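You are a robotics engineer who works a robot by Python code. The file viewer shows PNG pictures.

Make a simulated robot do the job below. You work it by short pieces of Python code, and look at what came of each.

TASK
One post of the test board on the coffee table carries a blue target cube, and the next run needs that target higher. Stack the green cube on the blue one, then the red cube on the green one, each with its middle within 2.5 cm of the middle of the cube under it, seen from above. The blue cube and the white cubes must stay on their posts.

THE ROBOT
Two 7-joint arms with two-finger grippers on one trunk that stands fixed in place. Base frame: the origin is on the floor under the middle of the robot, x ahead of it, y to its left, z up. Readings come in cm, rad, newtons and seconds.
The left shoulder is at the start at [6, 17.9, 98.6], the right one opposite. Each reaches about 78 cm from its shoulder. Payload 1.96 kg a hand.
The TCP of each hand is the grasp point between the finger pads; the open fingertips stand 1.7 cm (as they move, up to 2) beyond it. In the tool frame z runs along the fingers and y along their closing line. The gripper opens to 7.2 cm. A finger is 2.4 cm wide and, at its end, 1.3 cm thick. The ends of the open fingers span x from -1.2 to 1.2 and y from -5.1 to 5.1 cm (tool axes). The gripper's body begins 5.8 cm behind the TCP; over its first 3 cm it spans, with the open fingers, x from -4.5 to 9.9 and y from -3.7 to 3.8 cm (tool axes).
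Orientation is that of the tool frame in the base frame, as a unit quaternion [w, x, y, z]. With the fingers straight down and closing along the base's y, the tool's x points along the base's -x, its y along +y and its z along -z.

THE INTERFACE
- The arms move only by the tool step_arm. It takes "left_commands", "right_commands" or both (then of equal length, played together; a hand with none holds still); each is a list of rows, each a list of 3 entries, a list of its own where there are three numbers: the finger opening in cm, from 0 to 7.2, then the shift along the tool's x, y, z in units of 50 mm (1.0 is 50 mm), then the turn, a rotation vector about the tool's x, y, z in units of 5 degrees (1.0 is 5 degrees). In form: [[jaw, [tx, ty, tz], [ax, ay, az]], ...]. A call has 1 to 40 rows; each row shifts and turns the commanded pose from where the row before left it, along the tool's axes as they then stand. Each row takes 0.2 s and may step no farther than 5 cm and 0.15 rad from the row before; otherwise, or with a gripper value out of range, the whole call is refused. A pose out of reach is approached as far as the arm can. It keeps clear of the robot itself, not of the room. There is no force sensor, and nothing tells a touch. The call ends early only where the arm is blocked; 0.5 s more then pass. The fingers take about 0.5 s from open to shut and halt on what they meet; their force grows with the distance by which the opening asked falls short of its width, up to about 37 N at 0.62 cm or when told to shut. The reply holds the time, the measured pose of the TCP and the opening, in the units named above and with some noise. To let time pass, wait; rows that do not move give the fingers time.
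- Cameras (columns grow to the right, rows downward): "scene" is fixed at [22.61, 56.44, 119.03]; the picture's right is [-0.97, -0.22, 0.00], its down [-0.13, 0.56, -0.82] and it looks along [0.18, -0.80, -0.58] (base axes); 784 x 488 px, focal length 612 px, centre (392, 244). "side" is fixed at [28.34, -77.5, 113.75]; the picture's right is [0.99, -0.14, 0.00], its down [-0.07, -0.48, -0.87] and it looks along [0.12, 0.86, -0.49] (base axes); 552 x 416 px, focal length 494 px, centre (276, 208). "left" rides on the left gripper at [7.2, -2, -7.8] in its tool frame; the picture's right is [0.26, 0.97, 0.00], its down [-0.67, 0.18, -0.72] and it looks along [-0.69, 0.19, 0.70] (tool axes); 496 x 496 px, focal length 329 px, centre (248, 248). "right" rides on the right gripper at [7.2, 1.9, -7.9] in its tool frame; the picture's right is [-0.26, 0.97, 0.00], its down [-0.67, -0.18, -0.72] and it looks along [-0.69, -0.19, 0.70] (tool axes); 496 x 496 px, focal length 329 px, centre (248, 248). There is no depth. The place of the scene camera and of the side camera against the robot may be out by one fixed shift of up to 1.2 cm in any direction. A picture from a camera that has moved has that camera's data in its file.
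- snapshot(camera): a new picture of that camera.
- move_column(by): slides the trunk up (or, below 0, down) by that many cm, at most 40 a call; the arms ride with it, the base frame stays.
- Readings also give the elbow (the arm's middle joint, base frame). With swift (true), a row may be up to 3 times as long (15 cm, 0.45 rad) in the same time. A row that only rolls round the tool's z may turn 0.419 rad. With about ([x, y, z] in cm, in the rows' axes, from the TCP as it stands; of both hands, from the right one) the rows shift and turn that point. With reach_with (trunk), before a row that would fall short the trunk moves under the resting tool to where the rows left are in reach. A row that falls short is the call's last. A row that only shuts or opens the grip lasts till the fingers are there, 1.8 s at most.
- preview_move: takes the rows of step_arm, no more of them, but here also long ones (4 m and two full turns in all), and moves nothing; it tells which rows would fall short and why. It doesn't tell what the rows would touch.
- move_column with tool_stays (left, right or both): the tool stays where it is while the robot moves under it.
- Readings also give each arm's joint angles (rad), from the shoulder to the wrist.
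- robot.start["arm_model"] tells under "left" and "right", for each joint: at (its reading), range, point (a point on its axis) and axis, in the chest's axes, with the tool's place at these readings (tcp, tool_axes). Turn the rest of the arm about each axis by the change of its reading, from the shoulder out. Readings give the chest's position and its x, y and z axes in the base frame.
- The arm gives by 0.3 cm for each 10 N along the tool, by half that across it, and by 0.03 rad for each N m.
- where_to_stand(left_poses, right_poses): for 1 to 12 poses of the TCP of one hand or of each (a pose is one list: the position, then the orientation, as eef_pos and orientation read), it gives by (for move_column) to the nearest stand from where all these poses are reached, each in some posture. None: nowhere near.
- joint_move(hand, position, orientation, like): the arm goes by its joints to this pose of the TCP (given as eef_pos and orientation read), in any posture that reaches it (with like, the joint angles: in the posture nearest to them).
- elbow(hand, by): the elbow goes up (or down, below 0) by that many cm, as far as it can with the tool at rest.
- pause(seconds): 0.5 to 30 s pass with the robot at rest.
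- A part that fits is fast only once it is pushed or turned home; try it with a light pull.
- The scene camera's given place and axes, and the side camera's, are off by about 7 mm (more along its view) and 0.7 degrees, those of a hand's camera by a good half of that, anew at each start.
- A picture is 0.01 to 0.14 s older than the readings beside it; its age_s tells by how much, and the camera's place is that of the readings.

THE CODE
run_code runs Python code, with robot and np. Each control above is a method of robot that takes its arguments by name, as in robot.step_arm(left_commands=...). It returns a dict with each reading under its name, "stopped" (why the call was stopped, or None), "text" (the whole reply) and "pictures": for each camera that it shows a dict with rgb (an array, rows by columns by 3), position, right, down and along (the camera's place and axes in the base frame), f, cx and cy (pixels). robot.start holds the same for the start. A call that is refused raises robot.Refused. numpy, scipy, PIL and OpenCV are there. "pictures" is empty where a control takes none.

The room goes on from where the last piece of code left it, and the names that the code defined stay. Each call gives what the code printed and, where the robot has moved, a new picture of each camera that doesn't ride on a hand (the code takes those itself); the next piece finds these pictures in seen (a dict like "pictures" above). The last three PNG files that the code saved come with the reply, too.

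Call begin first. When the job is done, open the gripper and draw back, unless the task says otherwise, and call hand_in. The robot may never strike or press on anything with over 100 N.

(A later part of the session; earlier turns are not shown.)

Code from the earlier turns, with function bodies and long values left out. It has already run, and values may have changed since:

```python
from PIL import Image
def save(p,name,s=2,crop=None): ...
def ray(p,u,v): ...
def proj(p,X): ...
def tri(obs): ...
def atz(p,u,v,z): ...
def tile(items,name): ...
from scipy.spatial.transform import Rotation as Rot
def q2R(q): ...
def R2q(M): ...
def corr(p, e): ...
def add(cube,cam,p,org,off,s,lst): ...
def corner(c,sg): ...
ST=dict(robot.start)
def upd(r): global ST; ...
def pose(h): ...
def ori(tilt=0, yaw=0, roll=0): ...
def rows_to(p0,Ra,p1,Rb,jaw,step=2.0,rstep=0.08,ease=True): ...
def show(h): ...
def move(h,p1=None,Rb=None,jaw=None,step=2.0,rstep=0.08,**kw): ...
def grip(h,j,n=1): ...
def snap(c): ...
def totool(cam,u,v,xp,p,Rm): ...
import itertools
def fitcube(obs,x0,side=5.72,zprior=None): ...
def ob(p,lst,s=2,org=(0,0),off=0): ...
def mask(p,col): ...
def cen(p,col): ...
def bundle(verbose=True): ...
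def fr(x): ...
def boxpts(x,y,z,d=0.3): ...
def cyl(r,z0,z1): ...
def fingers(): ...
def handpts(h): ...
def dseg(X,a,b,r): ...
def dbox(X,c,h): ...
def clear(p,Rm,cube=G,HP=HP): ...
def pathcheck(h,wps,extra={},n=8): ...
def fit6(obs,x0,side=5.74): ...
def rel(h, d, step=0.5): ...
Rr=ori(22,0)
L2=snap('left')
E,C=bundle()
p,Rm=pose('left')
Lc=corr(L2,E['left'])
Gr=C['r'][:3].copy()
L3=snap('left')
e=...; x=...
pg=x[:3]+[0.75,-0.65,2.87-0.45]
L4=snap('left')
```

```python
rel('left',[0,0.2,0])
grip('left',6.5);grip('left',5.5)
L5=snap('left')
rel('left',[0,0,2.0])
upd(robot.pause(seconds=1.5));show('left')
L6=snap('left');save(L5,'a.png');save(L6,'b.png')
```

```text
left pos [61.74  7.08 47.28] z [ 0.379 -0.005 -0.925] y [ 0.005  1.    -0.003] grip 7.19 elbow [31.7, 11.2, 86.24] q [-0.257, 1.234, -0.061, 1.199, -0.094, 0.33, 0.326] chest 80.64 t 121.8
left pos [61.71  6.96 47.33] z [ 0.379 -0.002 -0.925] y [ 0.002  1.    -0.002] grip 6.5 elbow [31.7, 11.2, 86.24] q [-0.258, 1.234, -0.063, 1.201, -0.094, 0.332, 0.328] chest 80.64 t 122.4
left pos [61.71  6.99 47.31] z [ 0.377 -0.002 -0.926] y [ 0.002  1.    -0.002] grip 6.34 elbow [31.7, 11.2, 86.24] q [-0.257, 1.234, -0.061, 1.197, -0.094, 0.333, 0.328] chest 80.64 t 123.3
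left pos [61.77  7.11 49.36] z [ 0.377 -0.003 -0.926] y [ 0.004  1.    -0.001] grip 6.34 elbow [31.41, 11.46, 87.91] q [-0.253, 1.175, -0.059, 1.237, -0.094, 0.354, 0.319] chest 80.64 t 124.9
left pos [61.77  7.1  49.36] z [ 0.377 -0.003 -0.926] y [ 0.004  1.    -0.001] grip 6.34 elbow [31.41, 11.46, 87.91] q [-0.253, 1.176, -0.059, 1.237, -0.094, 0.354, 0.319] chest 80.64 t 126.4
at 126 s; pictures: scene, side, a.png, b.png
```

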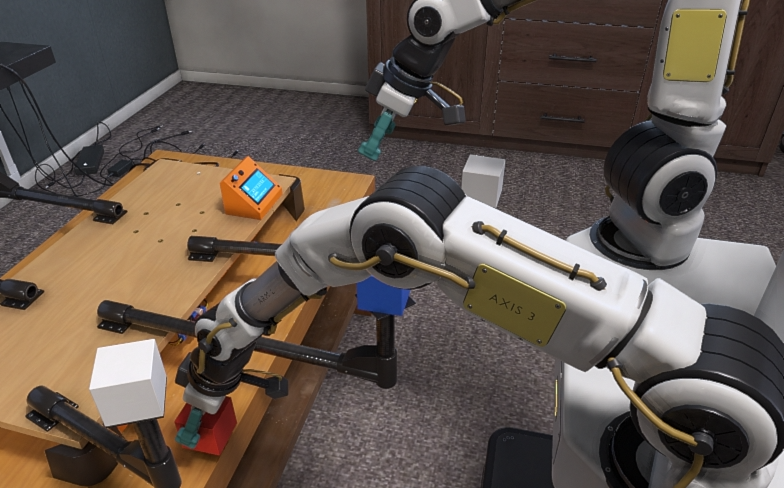

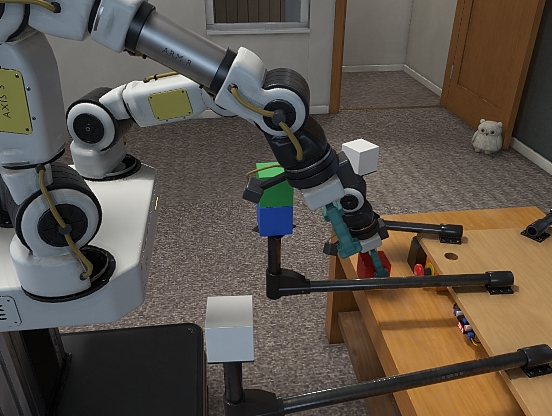

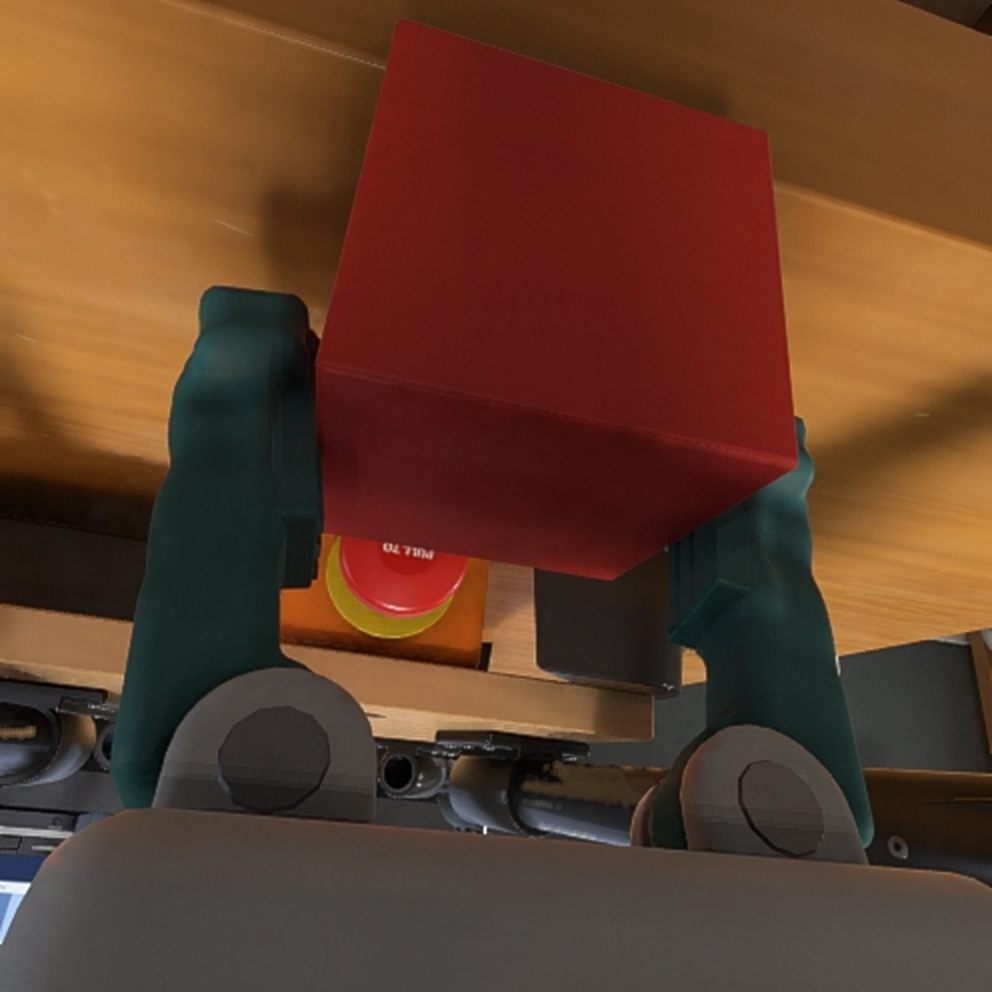

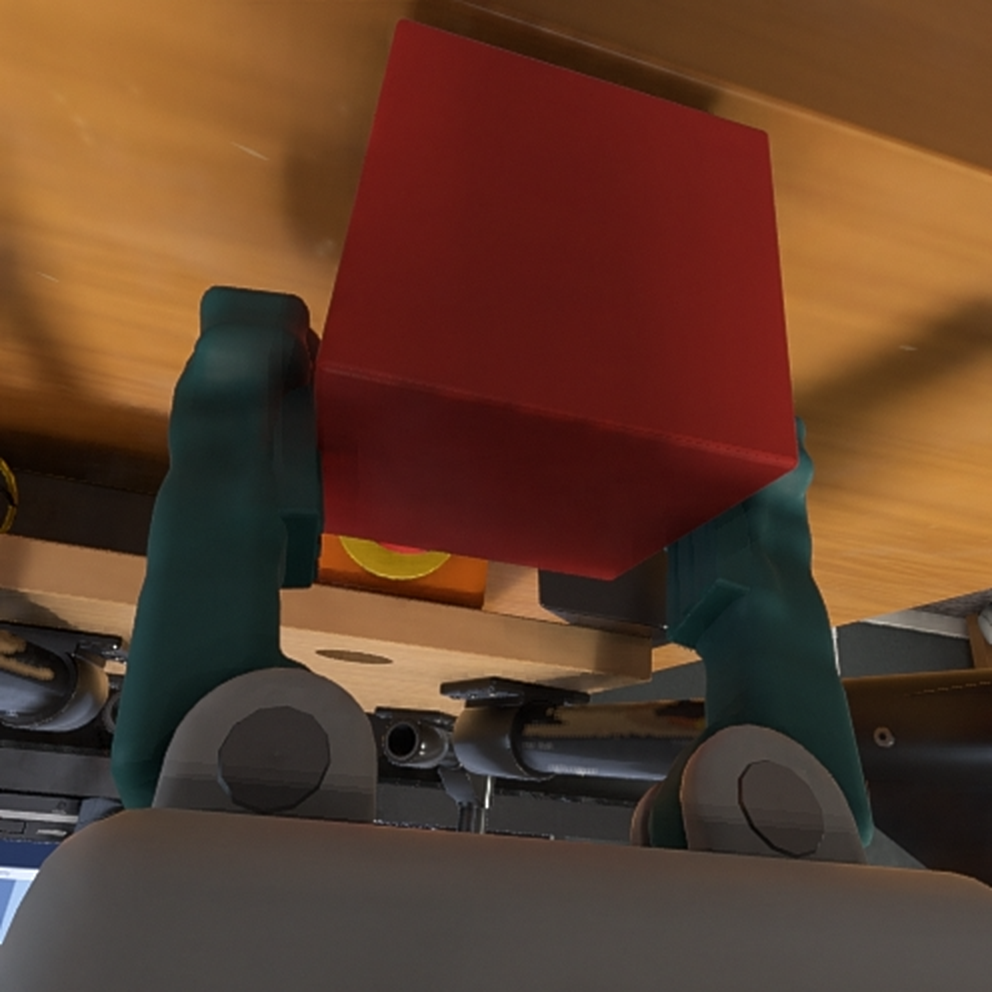

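```python
rpts=[((400,18),'---'),((768,132),'-+-'),((798,466),'-++'),((316,361),'--+'),((323,532),'+-+'),((611,579),'+++')]
p,Rm=pose('left')
x,e=fit6(ob(corr(L6,E['left']),rpts),[61,7.5,47,0,0,0])
TR=(Rm.T@(x[:3]-p),Rm.T@Rot.from_rotvec(x[3:]).as_matrix())
print(x[:3],Rot.from_rotvec(x[3:]).as_euler('ZYX',degrees=True),e,TR[0])
wp=[pose('left'),([58,7.1,57],Rr),([55.5,7.1,73],Rr)]
pathcheck('left',wp)
move('left',*wp[1],step=1.5);move('left',*wp[2],step=1.5)
r=upd(robot.move_column(by=18));print(r['stopped']);show('left');show('right')
t=TR[0].copy();t[1]=0
ph=np.array([37.2,-2.9,69.1+2*5.74])-Rr@t;print(ph)
print(robot.preview_move(left_commands=rows_to(*pose('left'),ph+[0,0,7],Rr,5.5,ease=False)+rows_to(ph+[0,0,7],Rr,ph,Rr,5.5,ease=False))['text'])
```

```text
[61.078  7.692 46.724] [ 0.402 -0.016  0.302] 0.5131652257856432 [1.637 0.592 2.179]
{'rod1': (4.48, 'fing'), 'rod2': (4.65, 'fing'), 'rod3': (6.9, 'cam'), 'rod5': (5.19, 'fing'), 'table': (5.13, 'fing'), 'blue': (3.49, 'cam'), 'wL': (3.29, 'fing')}
left pos [57.93  7.04 56.8 ] z [ 0.377  0.001 -0.926] y [-0.004  1.    -0.001] grip 6.34 elbow [28.12, 11.29, 95.74] q [-0.298, 0.862, -0.086, 1.56, -0.093, 0.346, 0.344] chest 80.64 t 128.4
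left pos [55.43  7.13 73.07] z [ 0.377  0.001 -0.926] y [-0.004  1.    -0.001] grip 6.34 elbow [20.58, 13.65, 103.51] q [-0.312, 0.449, -0.08, 1.655, -0.093, 0.667, 0.312] chest 80.64 t 131.4
None
left pos [55.46  7.11 91.01] z [ 0.375 -0.003 -0.927] y [ 0.004  1.    -0.001] grip 6.34 elbow [20.23, 13.48, 121.31] q [-0.318, 0.447, -0.087, 1.653, -0.082, 0.668, 0.297] chest 98.48 t 134.2
right pos [ 43.91 -24.18  96.83] z [ 0.42   0.004 -0.908] y [-0.001  1.     0.004] grip 7.21 elbow [6.74, -19.87, 125.75] q [-0.452, -0.105, -0.637, 2.145, 0.04, 0.653, -0.222] chest 98.48 t 134.2
[37.901 -2.9   83.213]
every row is in reach
at 134 s; pictures: scene, side
```

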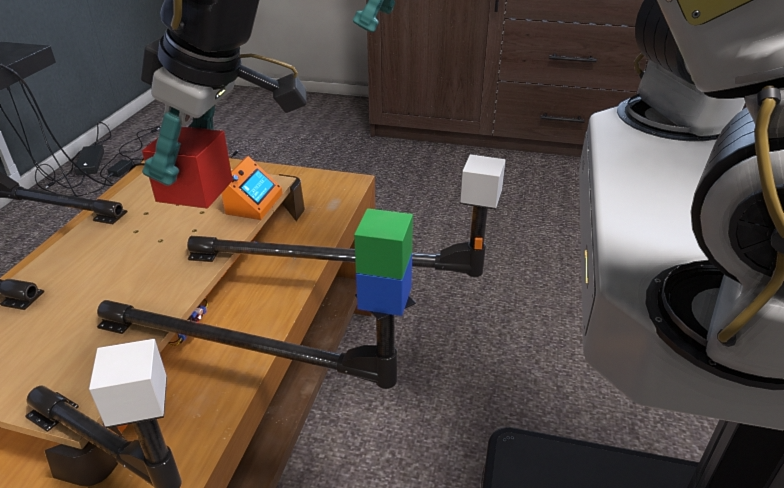

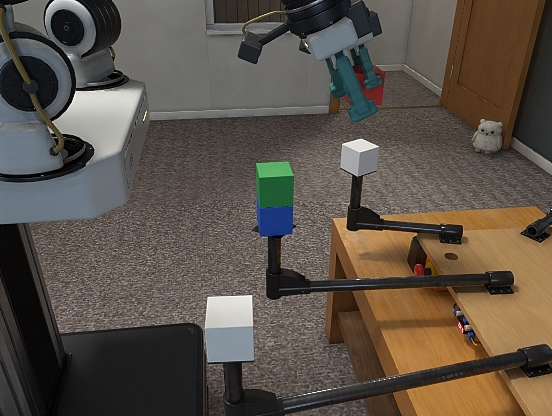

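```python
move('left',ph+[0,0,7],Rr,step=1.5)
move('left',ph+[0,0,2.0],Rr,step=0.8)
S3=snap('scene');D3=snap('side');L7=snap('left');pH=pose('left')
save(S3,'a.png',7,(330,140,440,330));save(D3,'b.png',10,(235,110,325,245));save(L7,'c.png',1.5)
```

```text
left pos [37.9  -3.04 90.29] z [ 0.377  0.001 -0.926] y [-0.006  1.    -0.001] grip 6.34 elbow [10.24, 14.01, 125.11] q [-0.75, 0.094, -0.052, 2.166, -0.421, 0.623, 1.018] chest 98.51 t 137.7
left pos [38.03 -2.7  85.23] z [ 0.373  0.002 -0.928] y [0.002 1.    0.002] grip 6.34 elbow [13.12, 11.81, 124.18] q [-0.764, 0.216, -0.075, 2.211, -0.518, 0.468, 1.126] chest 98.51 t 139.7
at 140 s; pictures: scene, side, a.png, b.png, c.png
```

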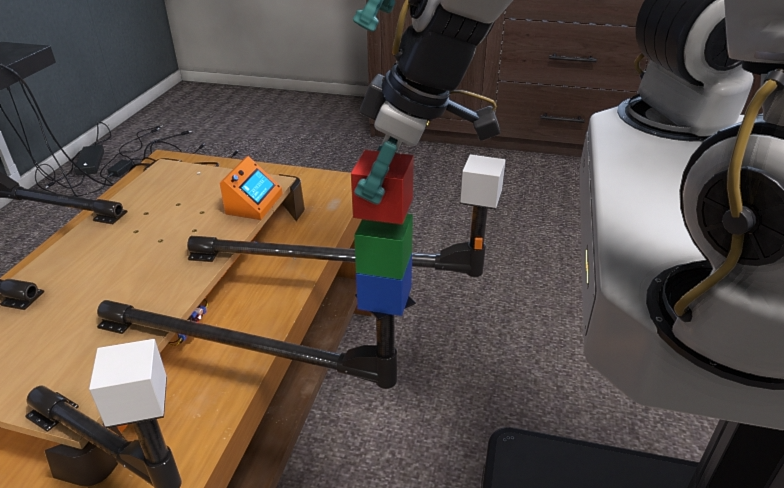

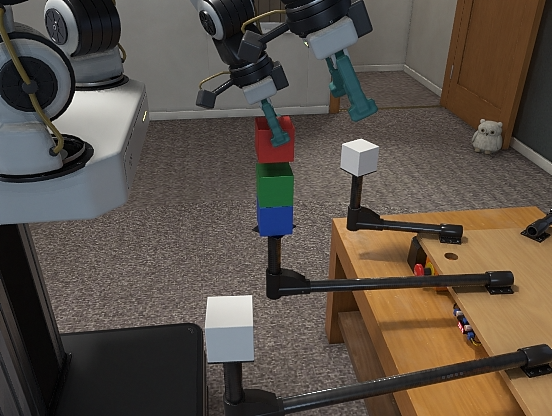

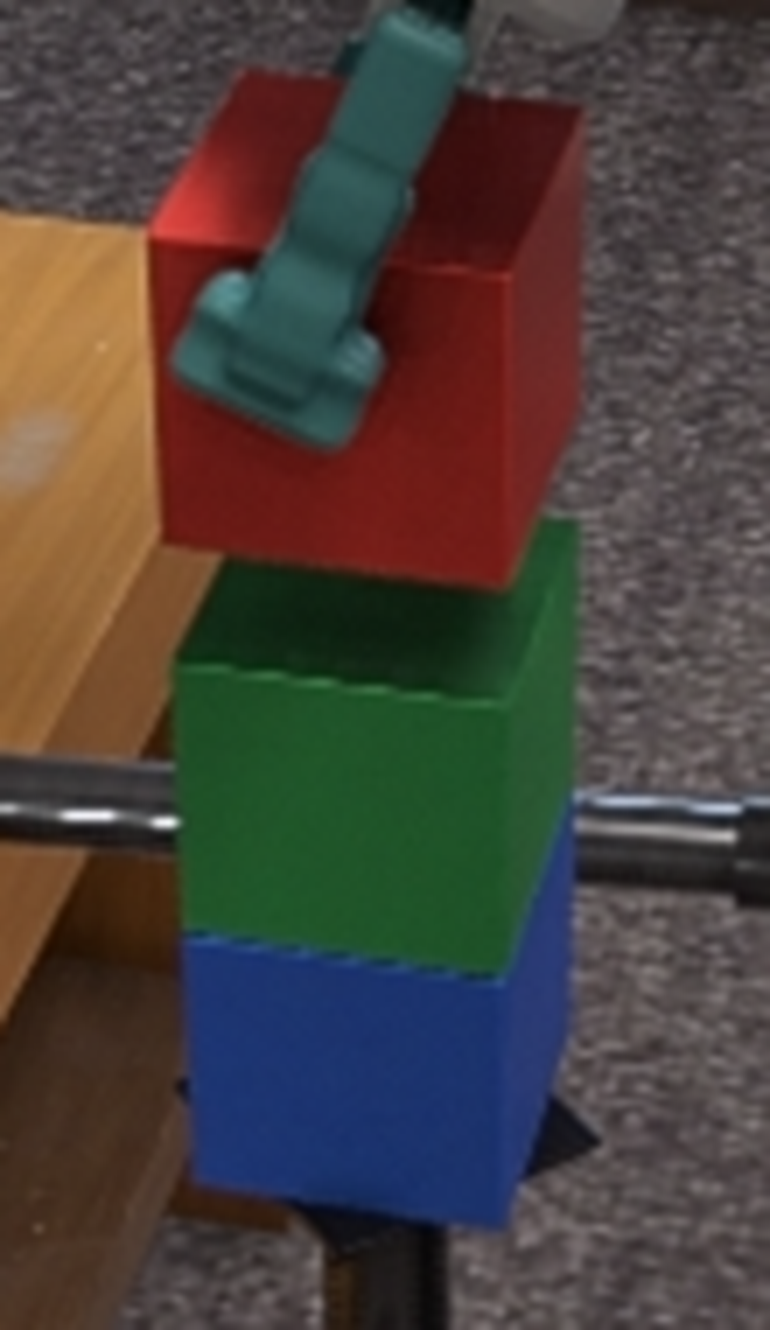

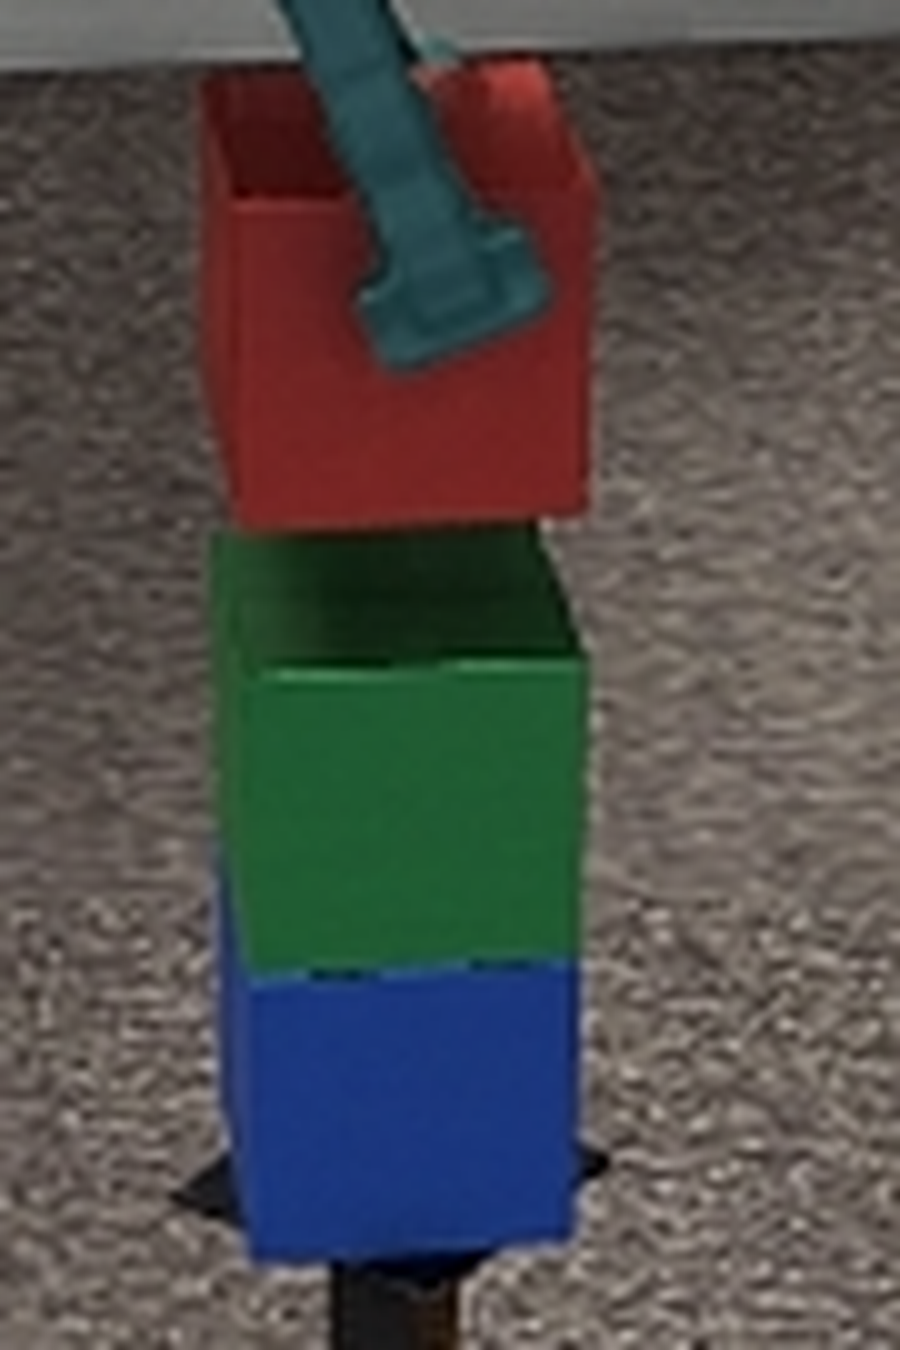

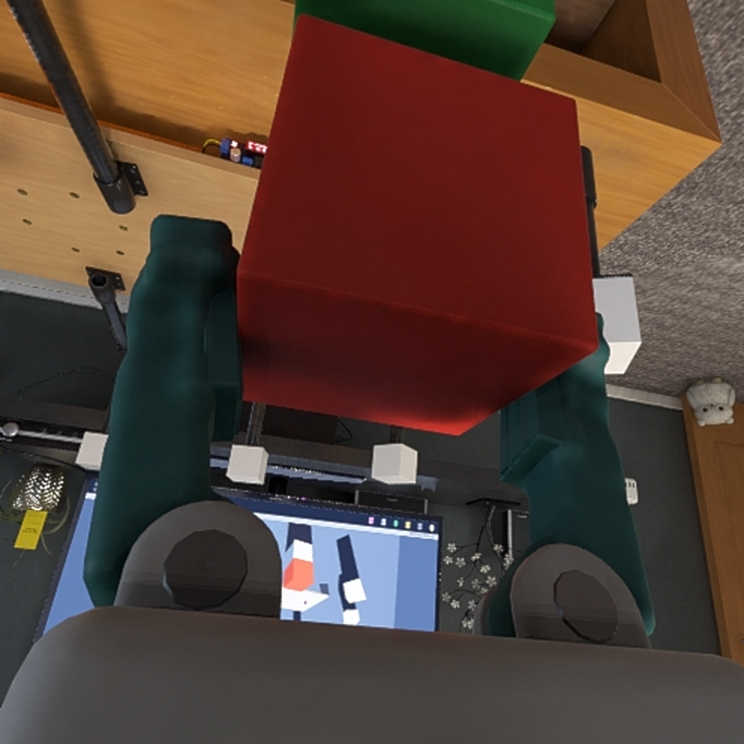

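```python
Sc=corr(S3,E['scene']);Dc=corr(D3,E['side'])
orr=ob(Sc,[((242,68),'+-+'),((585,106),'--+'),((510,275),'-++'),((149,233),'+++'),((163,543),'++-'),((509,591),'-+-')],7,(330,140))+\
   ob(Dc,[((199,76),'-++'),((542,59),'+++'),((599,181),'+-+'),((236,202),'--+'),((242,534),'---'),((588,513),'+--')],10,(235,110))
og=ob(Sc,[((580,519),'--+'),((507,706),'-++'),((173,660),'+++'),((184,933),'++-'),((505,979),'-+-')],7,(330,140))+\
   ob(Dc,[((209,532),'-++'),((588,654),'+-+'),((246,676),'--+'),((251,980),'---'),((580,958),'+--')],10,(235,110))
xr,e1=fit6(orr,[37.3,-2.7,83,0,0,0]);xg,e2=fit6(og,[37.3,-2.7,75,0,0,0])
off=xr[:3]-xg[:3]-[0,0,5.74]
print(xr,e1);print(xg,e2);print('offset',off)
assert np.abs(off[:2]).max()<1 and 1.5<off[2]<3.2
rel('left',-off+[0,0,0.65],step=0.4)
S3=snap('scene');D3=snap('side');L7=snap('left');pH=pose('left')
save(S3,'a.png',7,(330,140,440,330));save(D3,'b.png',10,(235,110,325,245));save(L7,'c.png',4,(170,0,420,120))
```

```text
[37.242 -2.356 83.554  0.008  0.003  0.01 ] 0.25325883406526495
[37.217 -2.674 75.258  0.002  0.004  0.003] 0.23552980226758113
offset [0.025 0.318 2.556]
left pos [37.85 -3.13 83.41] z [ 0.373  0.002 -0.928] y [0.002 1.    0.002] grip 6.34 elbow [13.75, 10.7, 123.74] q [-0.791, 0.276, -0.094, 2.211, -0.565, 0.417, 1.194] chest 98.51 t 141.4
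at 141 s; pictures: scene, side, a.png, b.png, c.png
```

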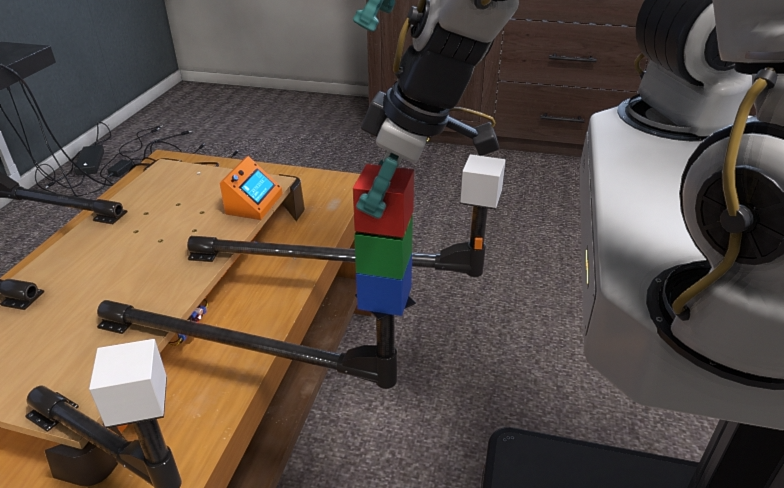

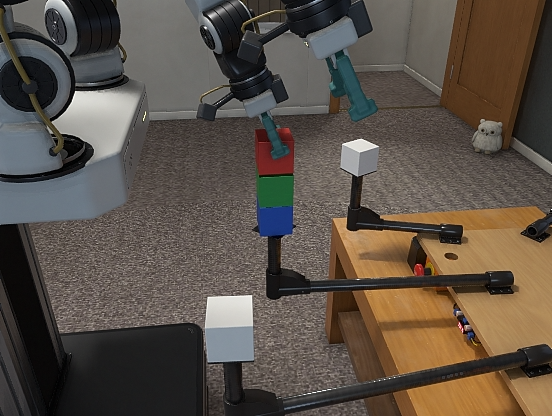

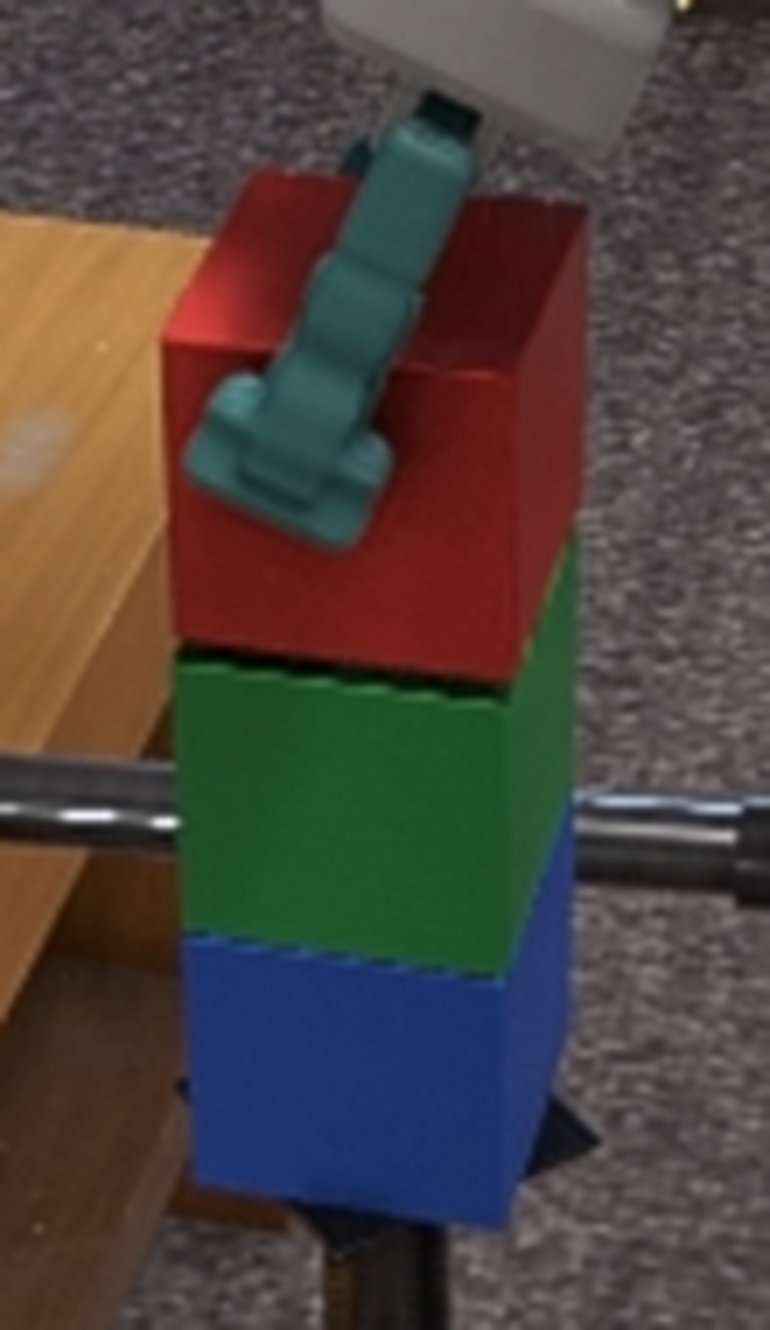

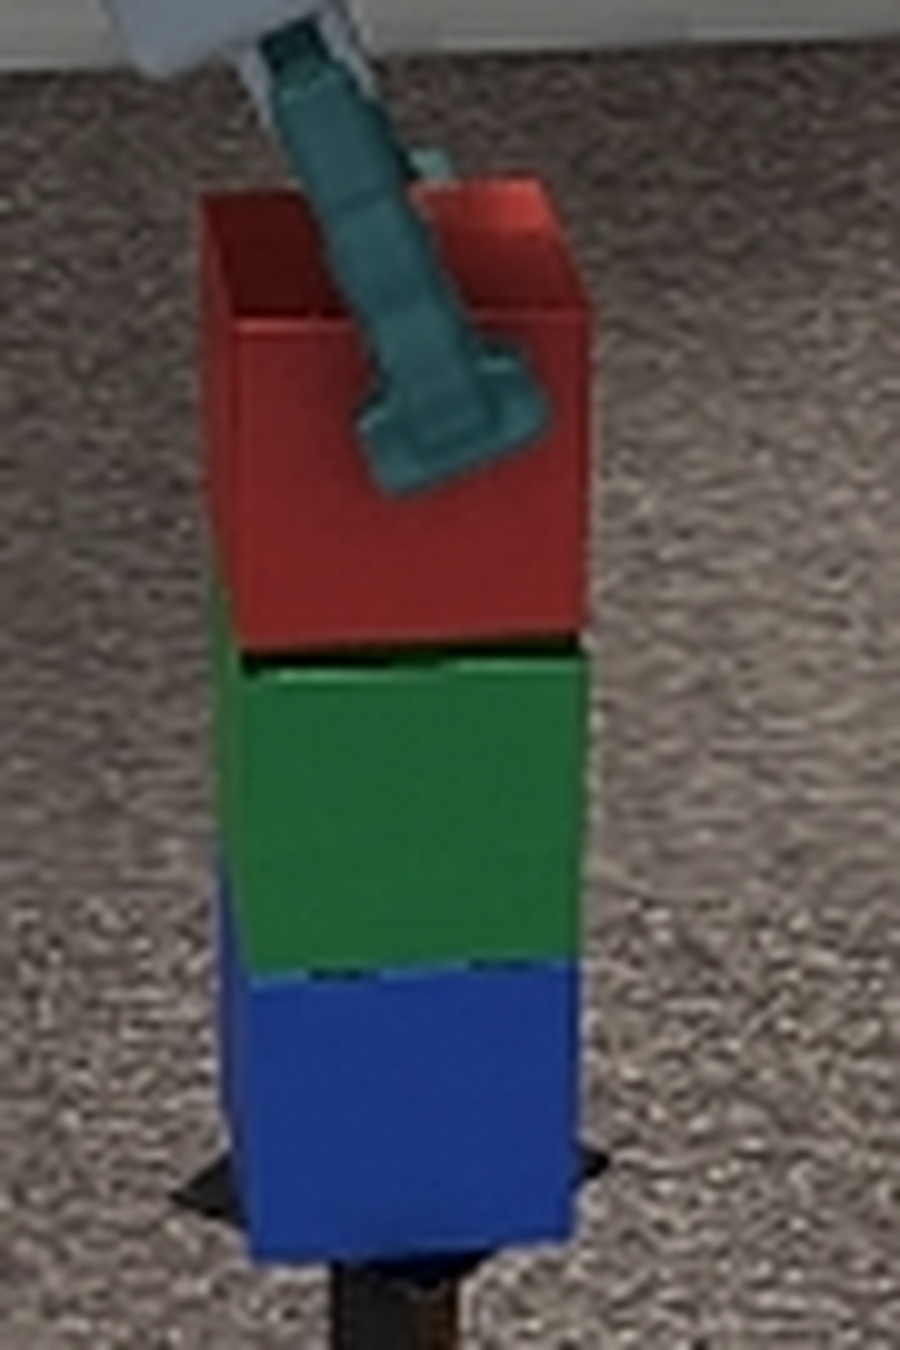

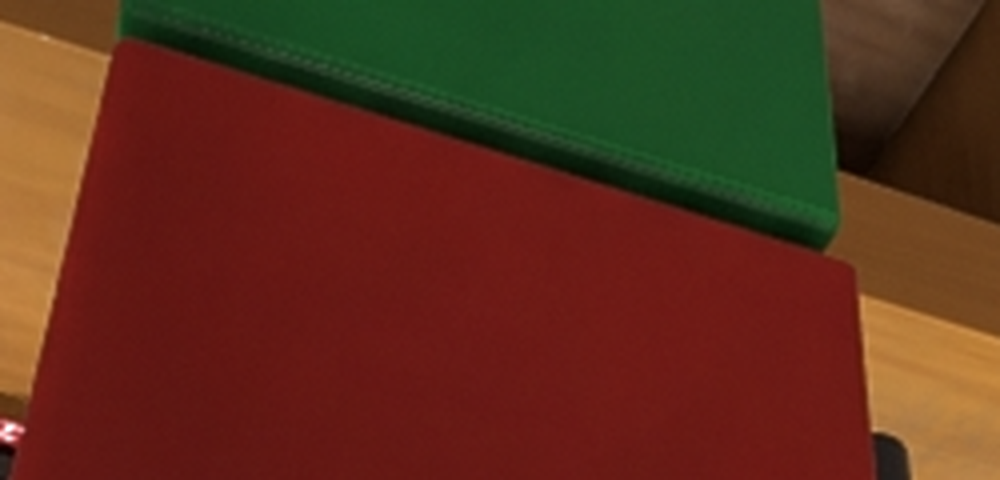

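```python
rel('left',[0.08,0,-0.45],step=0.15)
S3=snap('scene');D3=snap('side');L7=snap('left');pH=pose('left')
save(S3,'a.png',7,(330,140,440,330));save(D3,'b.png',10,(235,110,325,245));save(L7,'c.png',4,(170,0,420,120))
```

```text
left pos [38.01 -3.26 82.88] z [ 0.373  0.002 -0.928] y [0.002 1.    0.002] grip 6.34 elbow [14.32, 10.37, 123.38] q [-0.792, 0.29, -0.099, 2.21, -0.572, 0.405, 1.201] chest 98.51 t 142.9
at 143 s; pictures: scene, side, a.png, b.png, c.png
```

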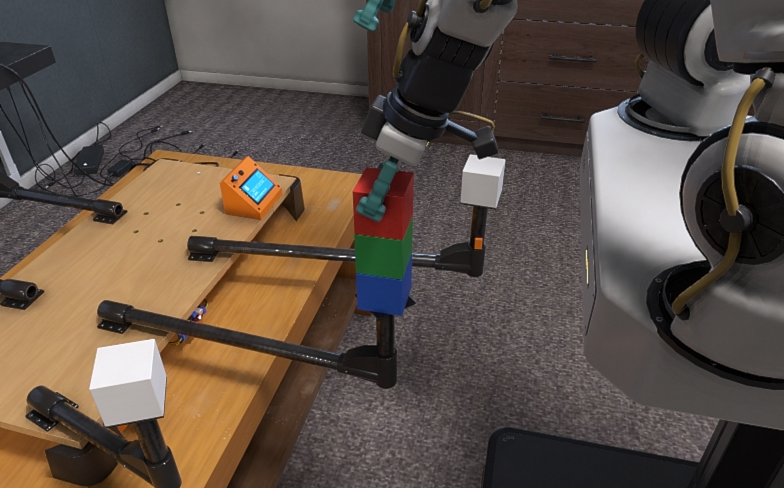

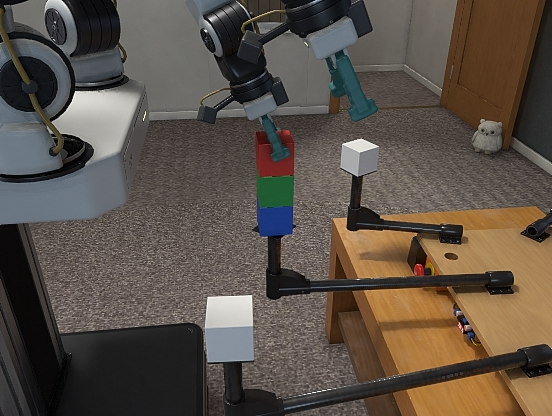

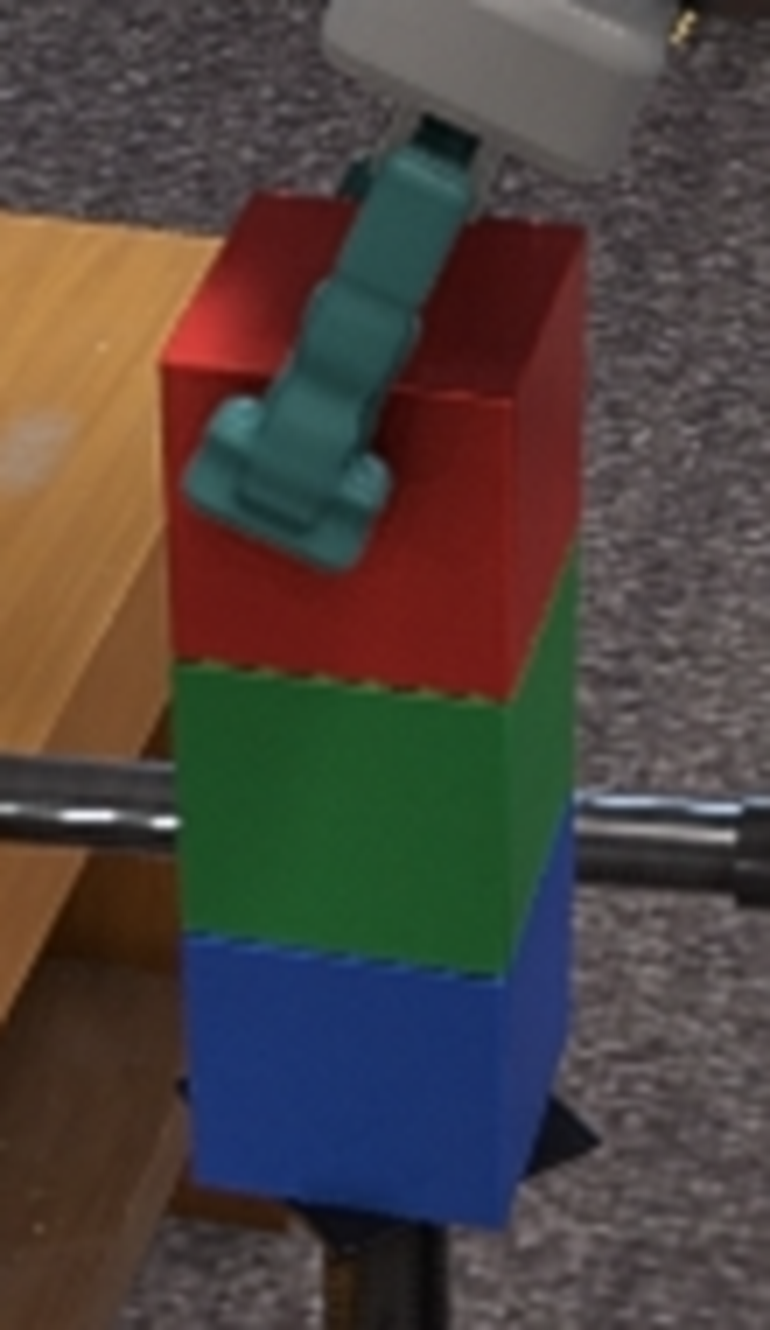

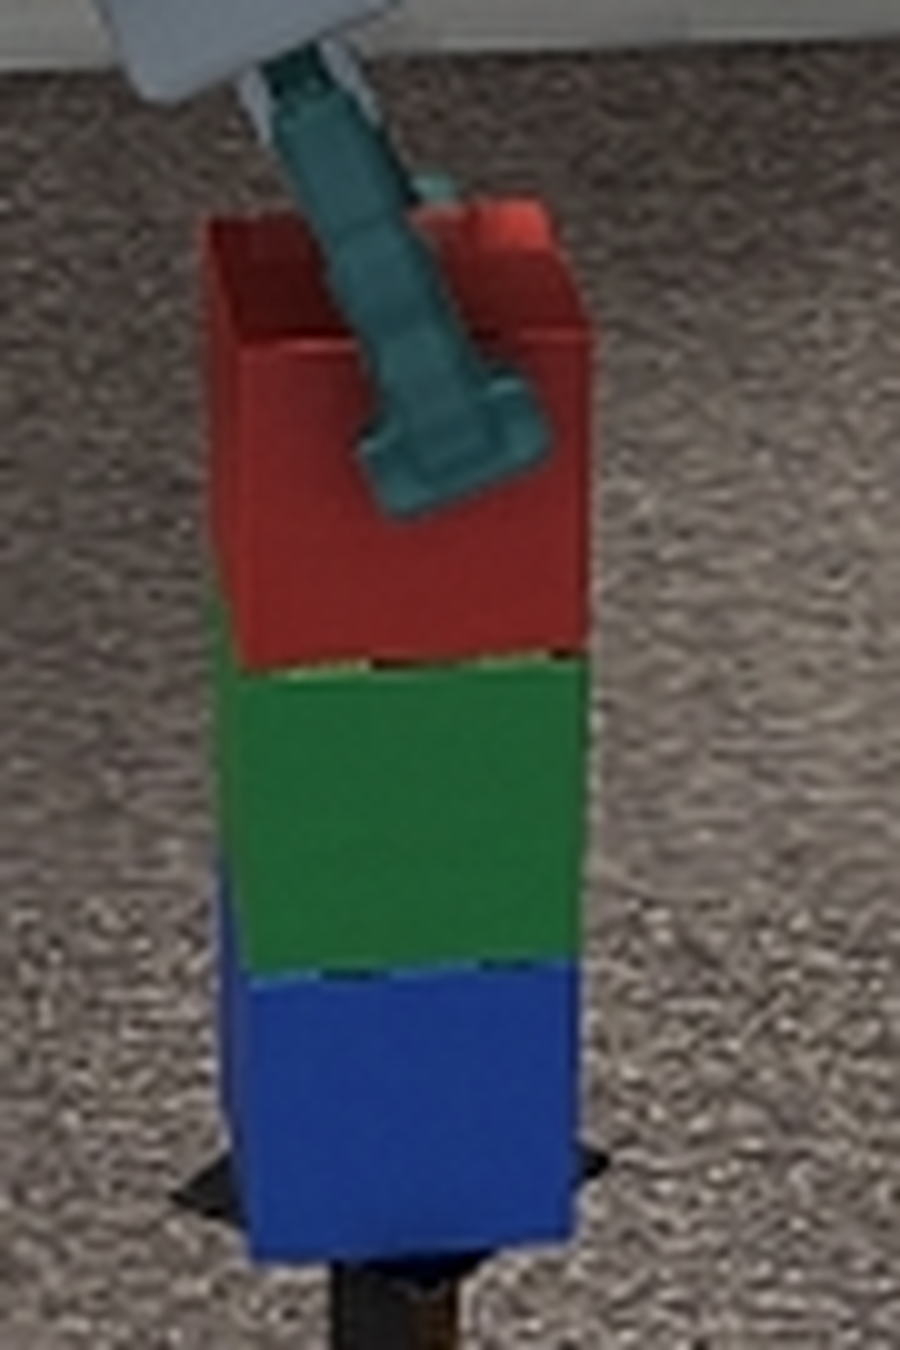

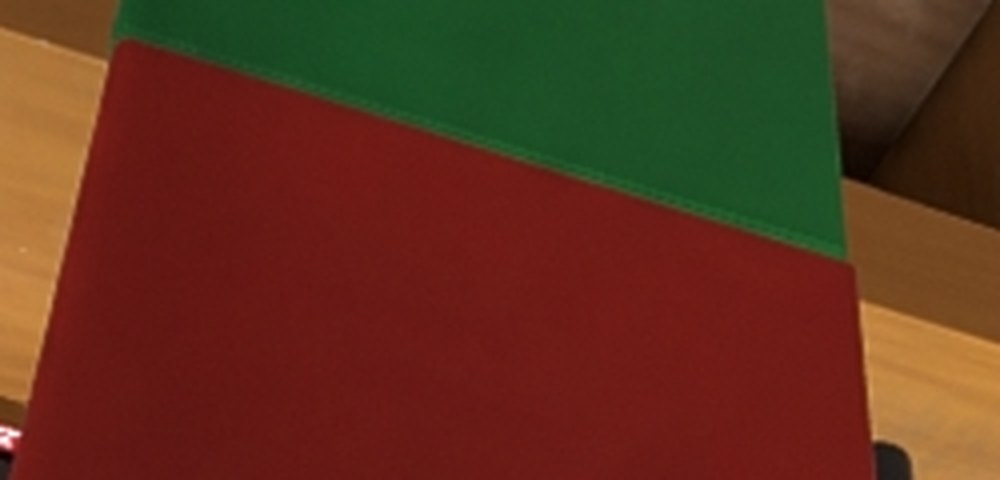

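```python
grip('left',6.7);grip('left',7.2)
upd(robot.pause(seconds=0.5))
assert ST['left_grip_width']>7.1
rel('left',[0,0,3.0],step=0.5)
rel('left',[0,0,8.0],step=1.5)
move('left',[46,20,100],ori(28),step=2.5)
upd(robot.pause(seconds=5))
S4=snap('scene');D4=snap('side');L8=snap('left');R20=snap('right')
save(S4,'a.png',7,(330,140,440,330));save(D4,'b.png',10,(235,110,325,245))
o=Image.new('RGB',(992,496));o.paste(Image.fromarray(L8['rgb']),(0,0));o.paste(Image.fromarray(R20['rgb']),(496,0));o.resize((1736,868),Image.LANCZOS).save('c.png')
```

```text
left pos [37.97 -3.16 82.89] z [ 0.373  0.002 -0.928] y [0.002 1.    0.002] grip 6.69 elbow [13.91, 10.27, 123.24] q [-0.794, 0.291, -0.101, 2.211, -0.574, 0.401, 1.204] chest 98.5 t 143.7
left pos [38.05 -3.05 82.82] z [ 0.371  0.002 -0.929] y [0.002 1.    0.002] grip 7.17 elbow [13.91, 10.27, 123.24] q [-0.791, 0.291, -0.099, 2.21, -0.571, 0.403, 1.197] chest 98.51 t 144.5
left pos [37.98 -3.17 85.97] z [ 0.371  0.002 -0.929] y [0.002 1.    0.002] grip 7.17 elbow [12.71, 11.86, 124.29] q [-0.757, 0.204, -0.065, 2.199, -0.499, 0.49, 1.107] chest 98.51 t 146.9
left pos [37.87 -3.15 93.86] z [ 0.371  0.002 -0.929] y [0.002 1.    0.002] grip 7.17 elbow [9.41, 15.27, 124.95] q [-0.73, 0.031, -0.031, 2.108, -0.363, 0.737, 0.934] chest 98.51 t 148.9
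left pos [ 46.23  19.86 100.06] z [ 0.468  0.    -0.884] y [0. 1. 0.] grip 7.17 elbow [7.25, 19.1, 125.69] q [-0.435, -0.094, -0.478, 2.053, -0.03, 0.684, -0.037] chest 98.65 t 152.7
at 158 s; pictures: scene, side, a.png, b.png, c.png
```

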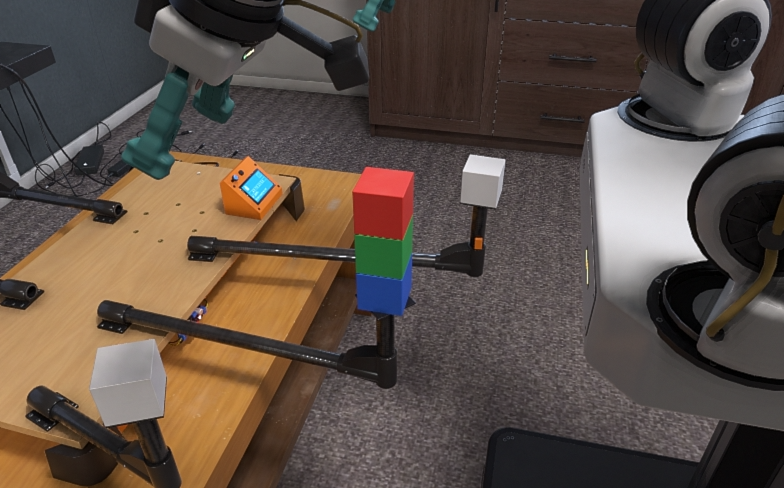

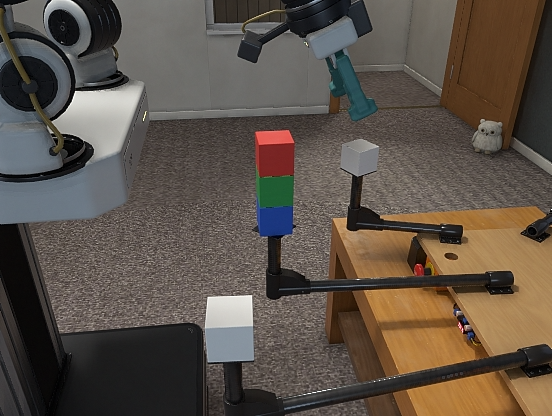

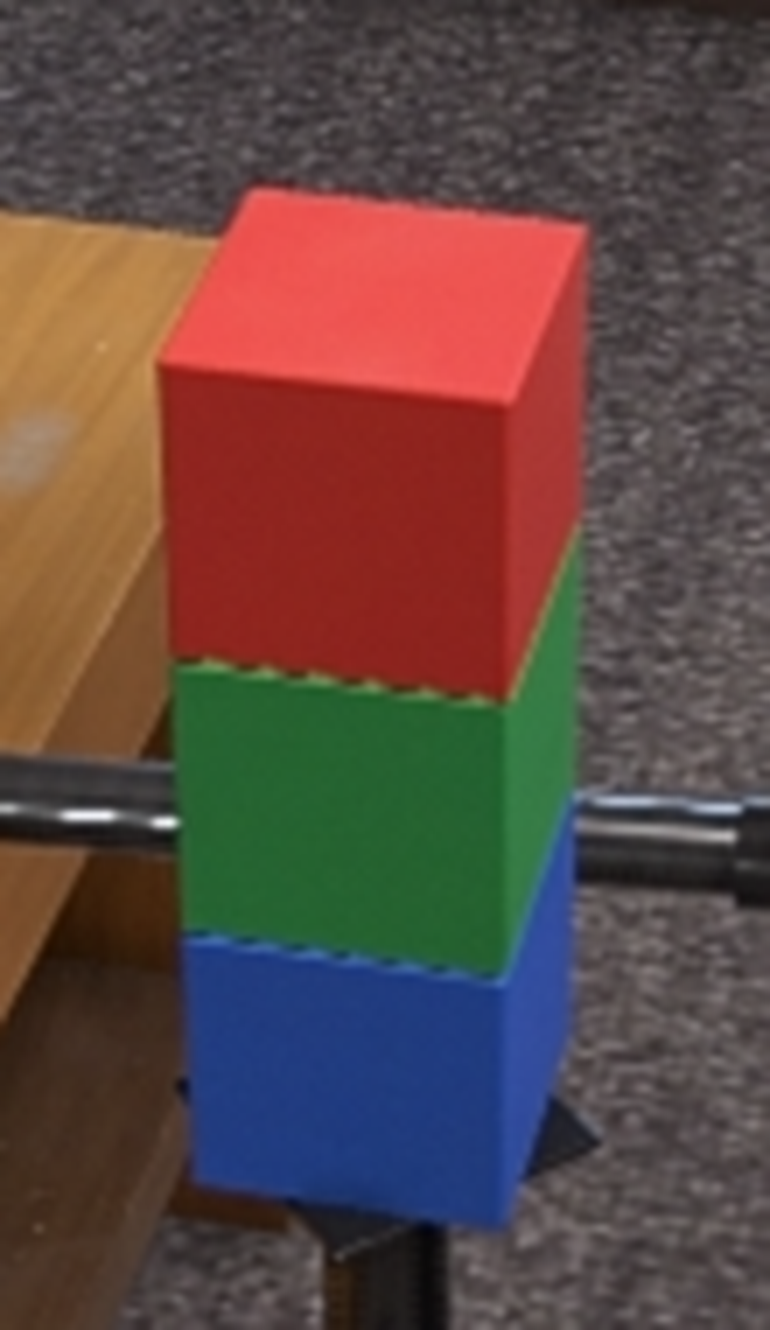

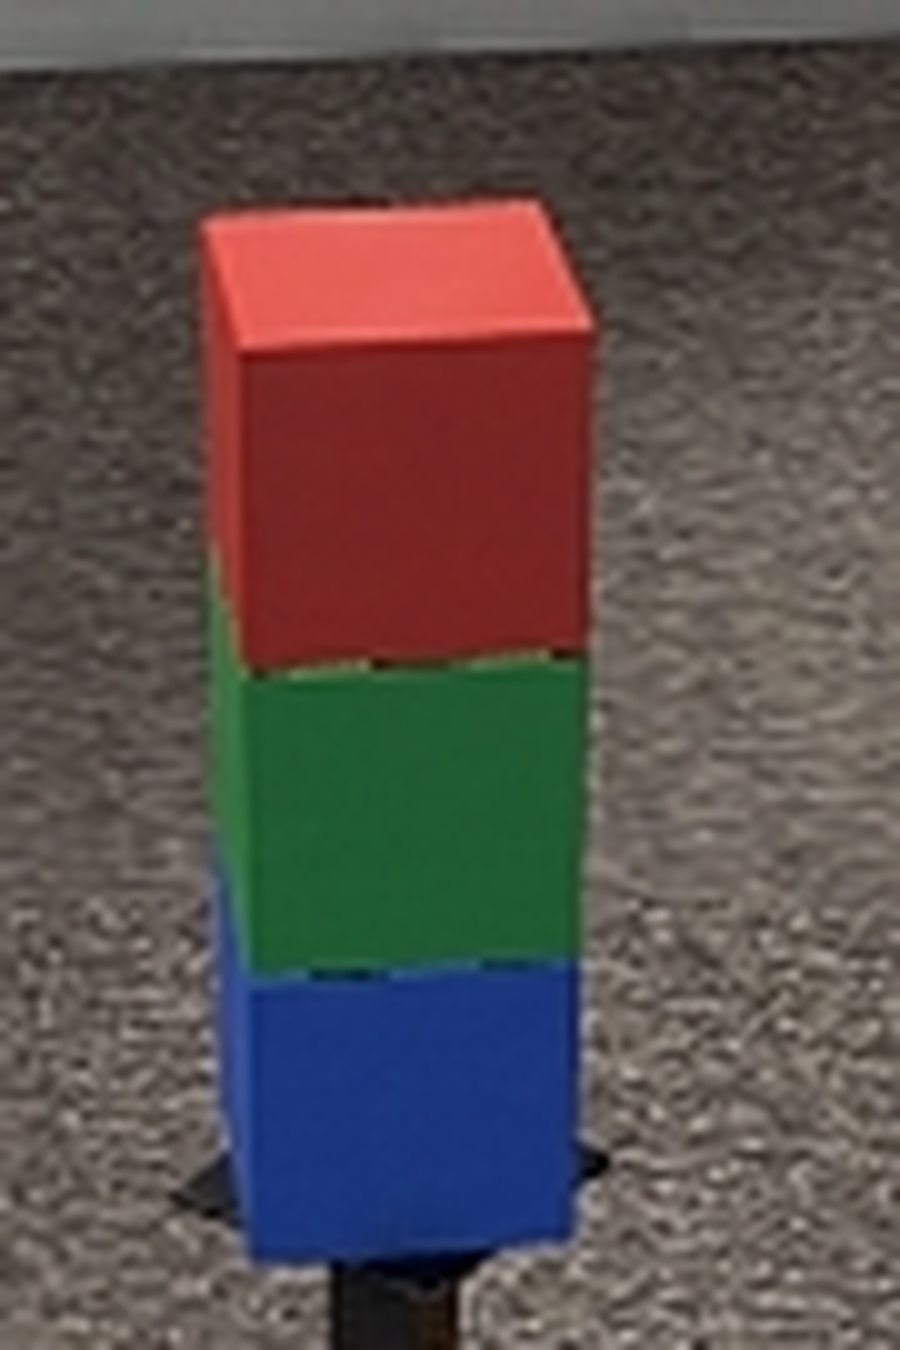

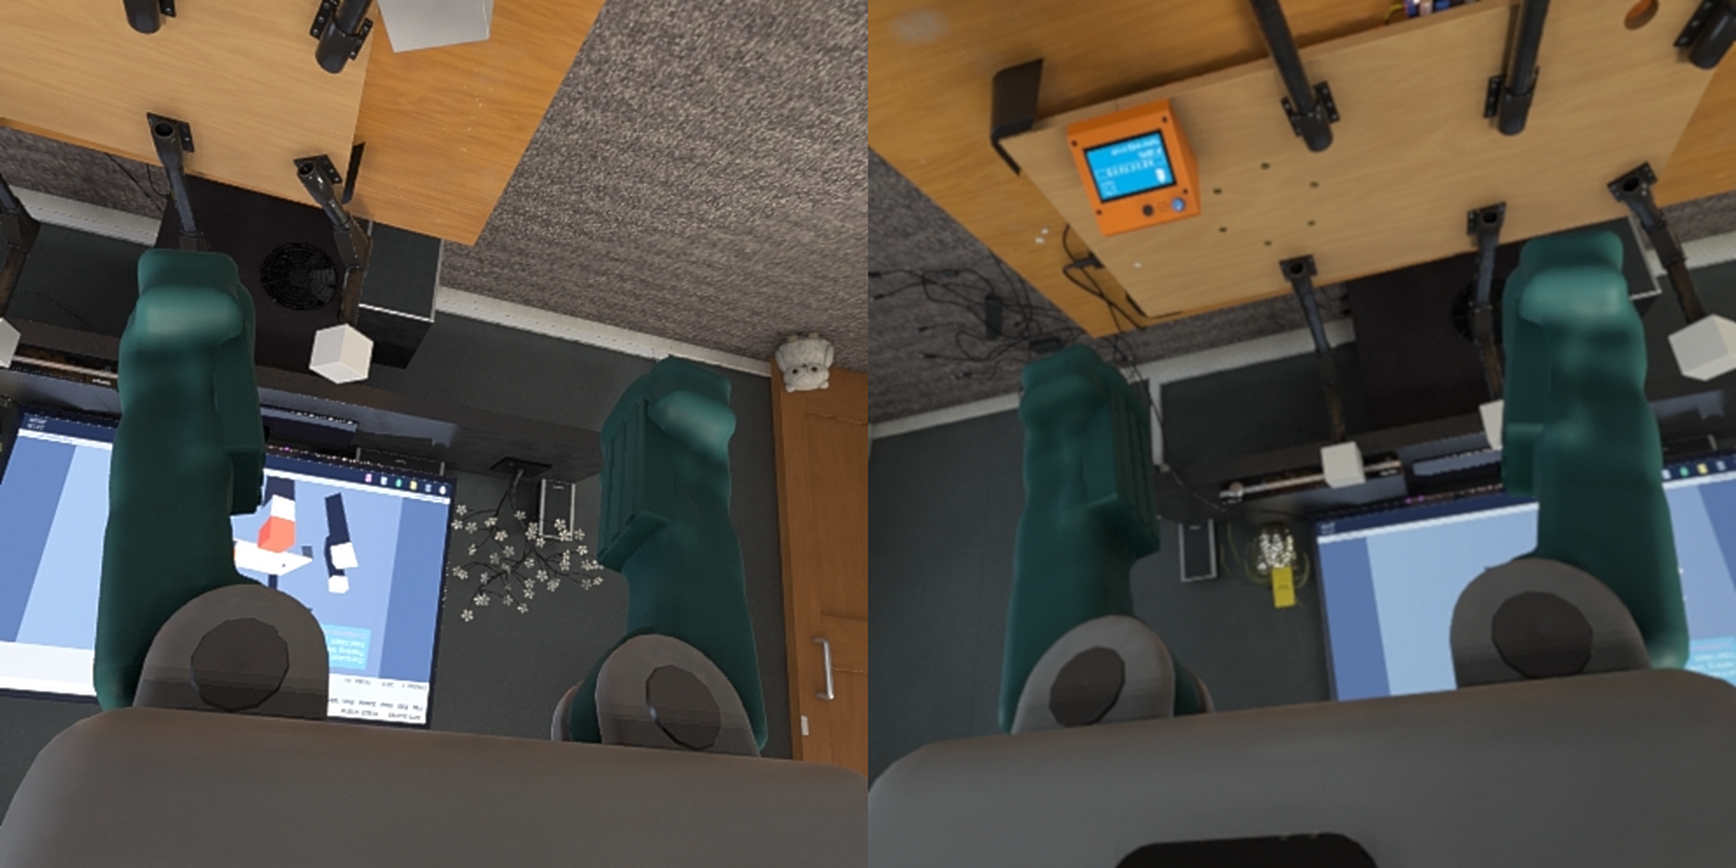

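```python
Sc=corr(S4,E['scene']);Dc=corr(D4,E['side'])
orr=ob(Sc,[((250,186),'+-+'),((589,225),'--+'),((511,406),'-++'),((159,361),'+++'),((172,659),'++-'),((508,704),'-+-')],7,(330,140))+\
   ob(Dc,[((201,217),'-++'),((540,198),'+++'),((597,328),'+-+'),((241,350),'--+'),((246,674),'---'),((588,653),'+--')],10,(235,110))
og=ob(Sc,[((580,522),'--+'),((507,706),'-++'),((173,661),'+++'),((184,933),'++-'),((505,979),'-+-')],7,(330,140))+\
   ob(Dc,[((588,655),'+-+'),((246,677),'--+'),((251,980),'---'),((580,958),'+--')],10,(235,110))
obl=ob(Sc,[((574,792),'--+'),((505,982),'-++'),((184,936),'+++'),((196,1182),'++-'),((508,1229),'-+-')],7,(330,140))+\
   ob(Dc,[((581,958),'+-+'),((251,982),'--+'),((252,1264),'---'),((576,1240),'+--')],10,(235,110))
xs=[fitcube(o,[37.2,-2.7,z,0],5.74)[0] for o,z in((obl,69.4),(og,75.1),(orr,80.9))]
print(xs,'green-blue',xs[1]-xs[0],'red-green',xs[2]-xs[1])
```

```text
[array([37.191, -2.689, 69.385,  0.006]), array([37.225, -2.689, 75.238,  0.002]), array([37.238, -2.627, 81.129,  0.008])] green-blue [ 0.035  0.001  5.853 -0.004] red-green [0.013 0.062 5.891 0.005]
at 158 s; pictures: none, as the robot has not moved
```

Request:
hand_in()

```text
Handed in.
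```

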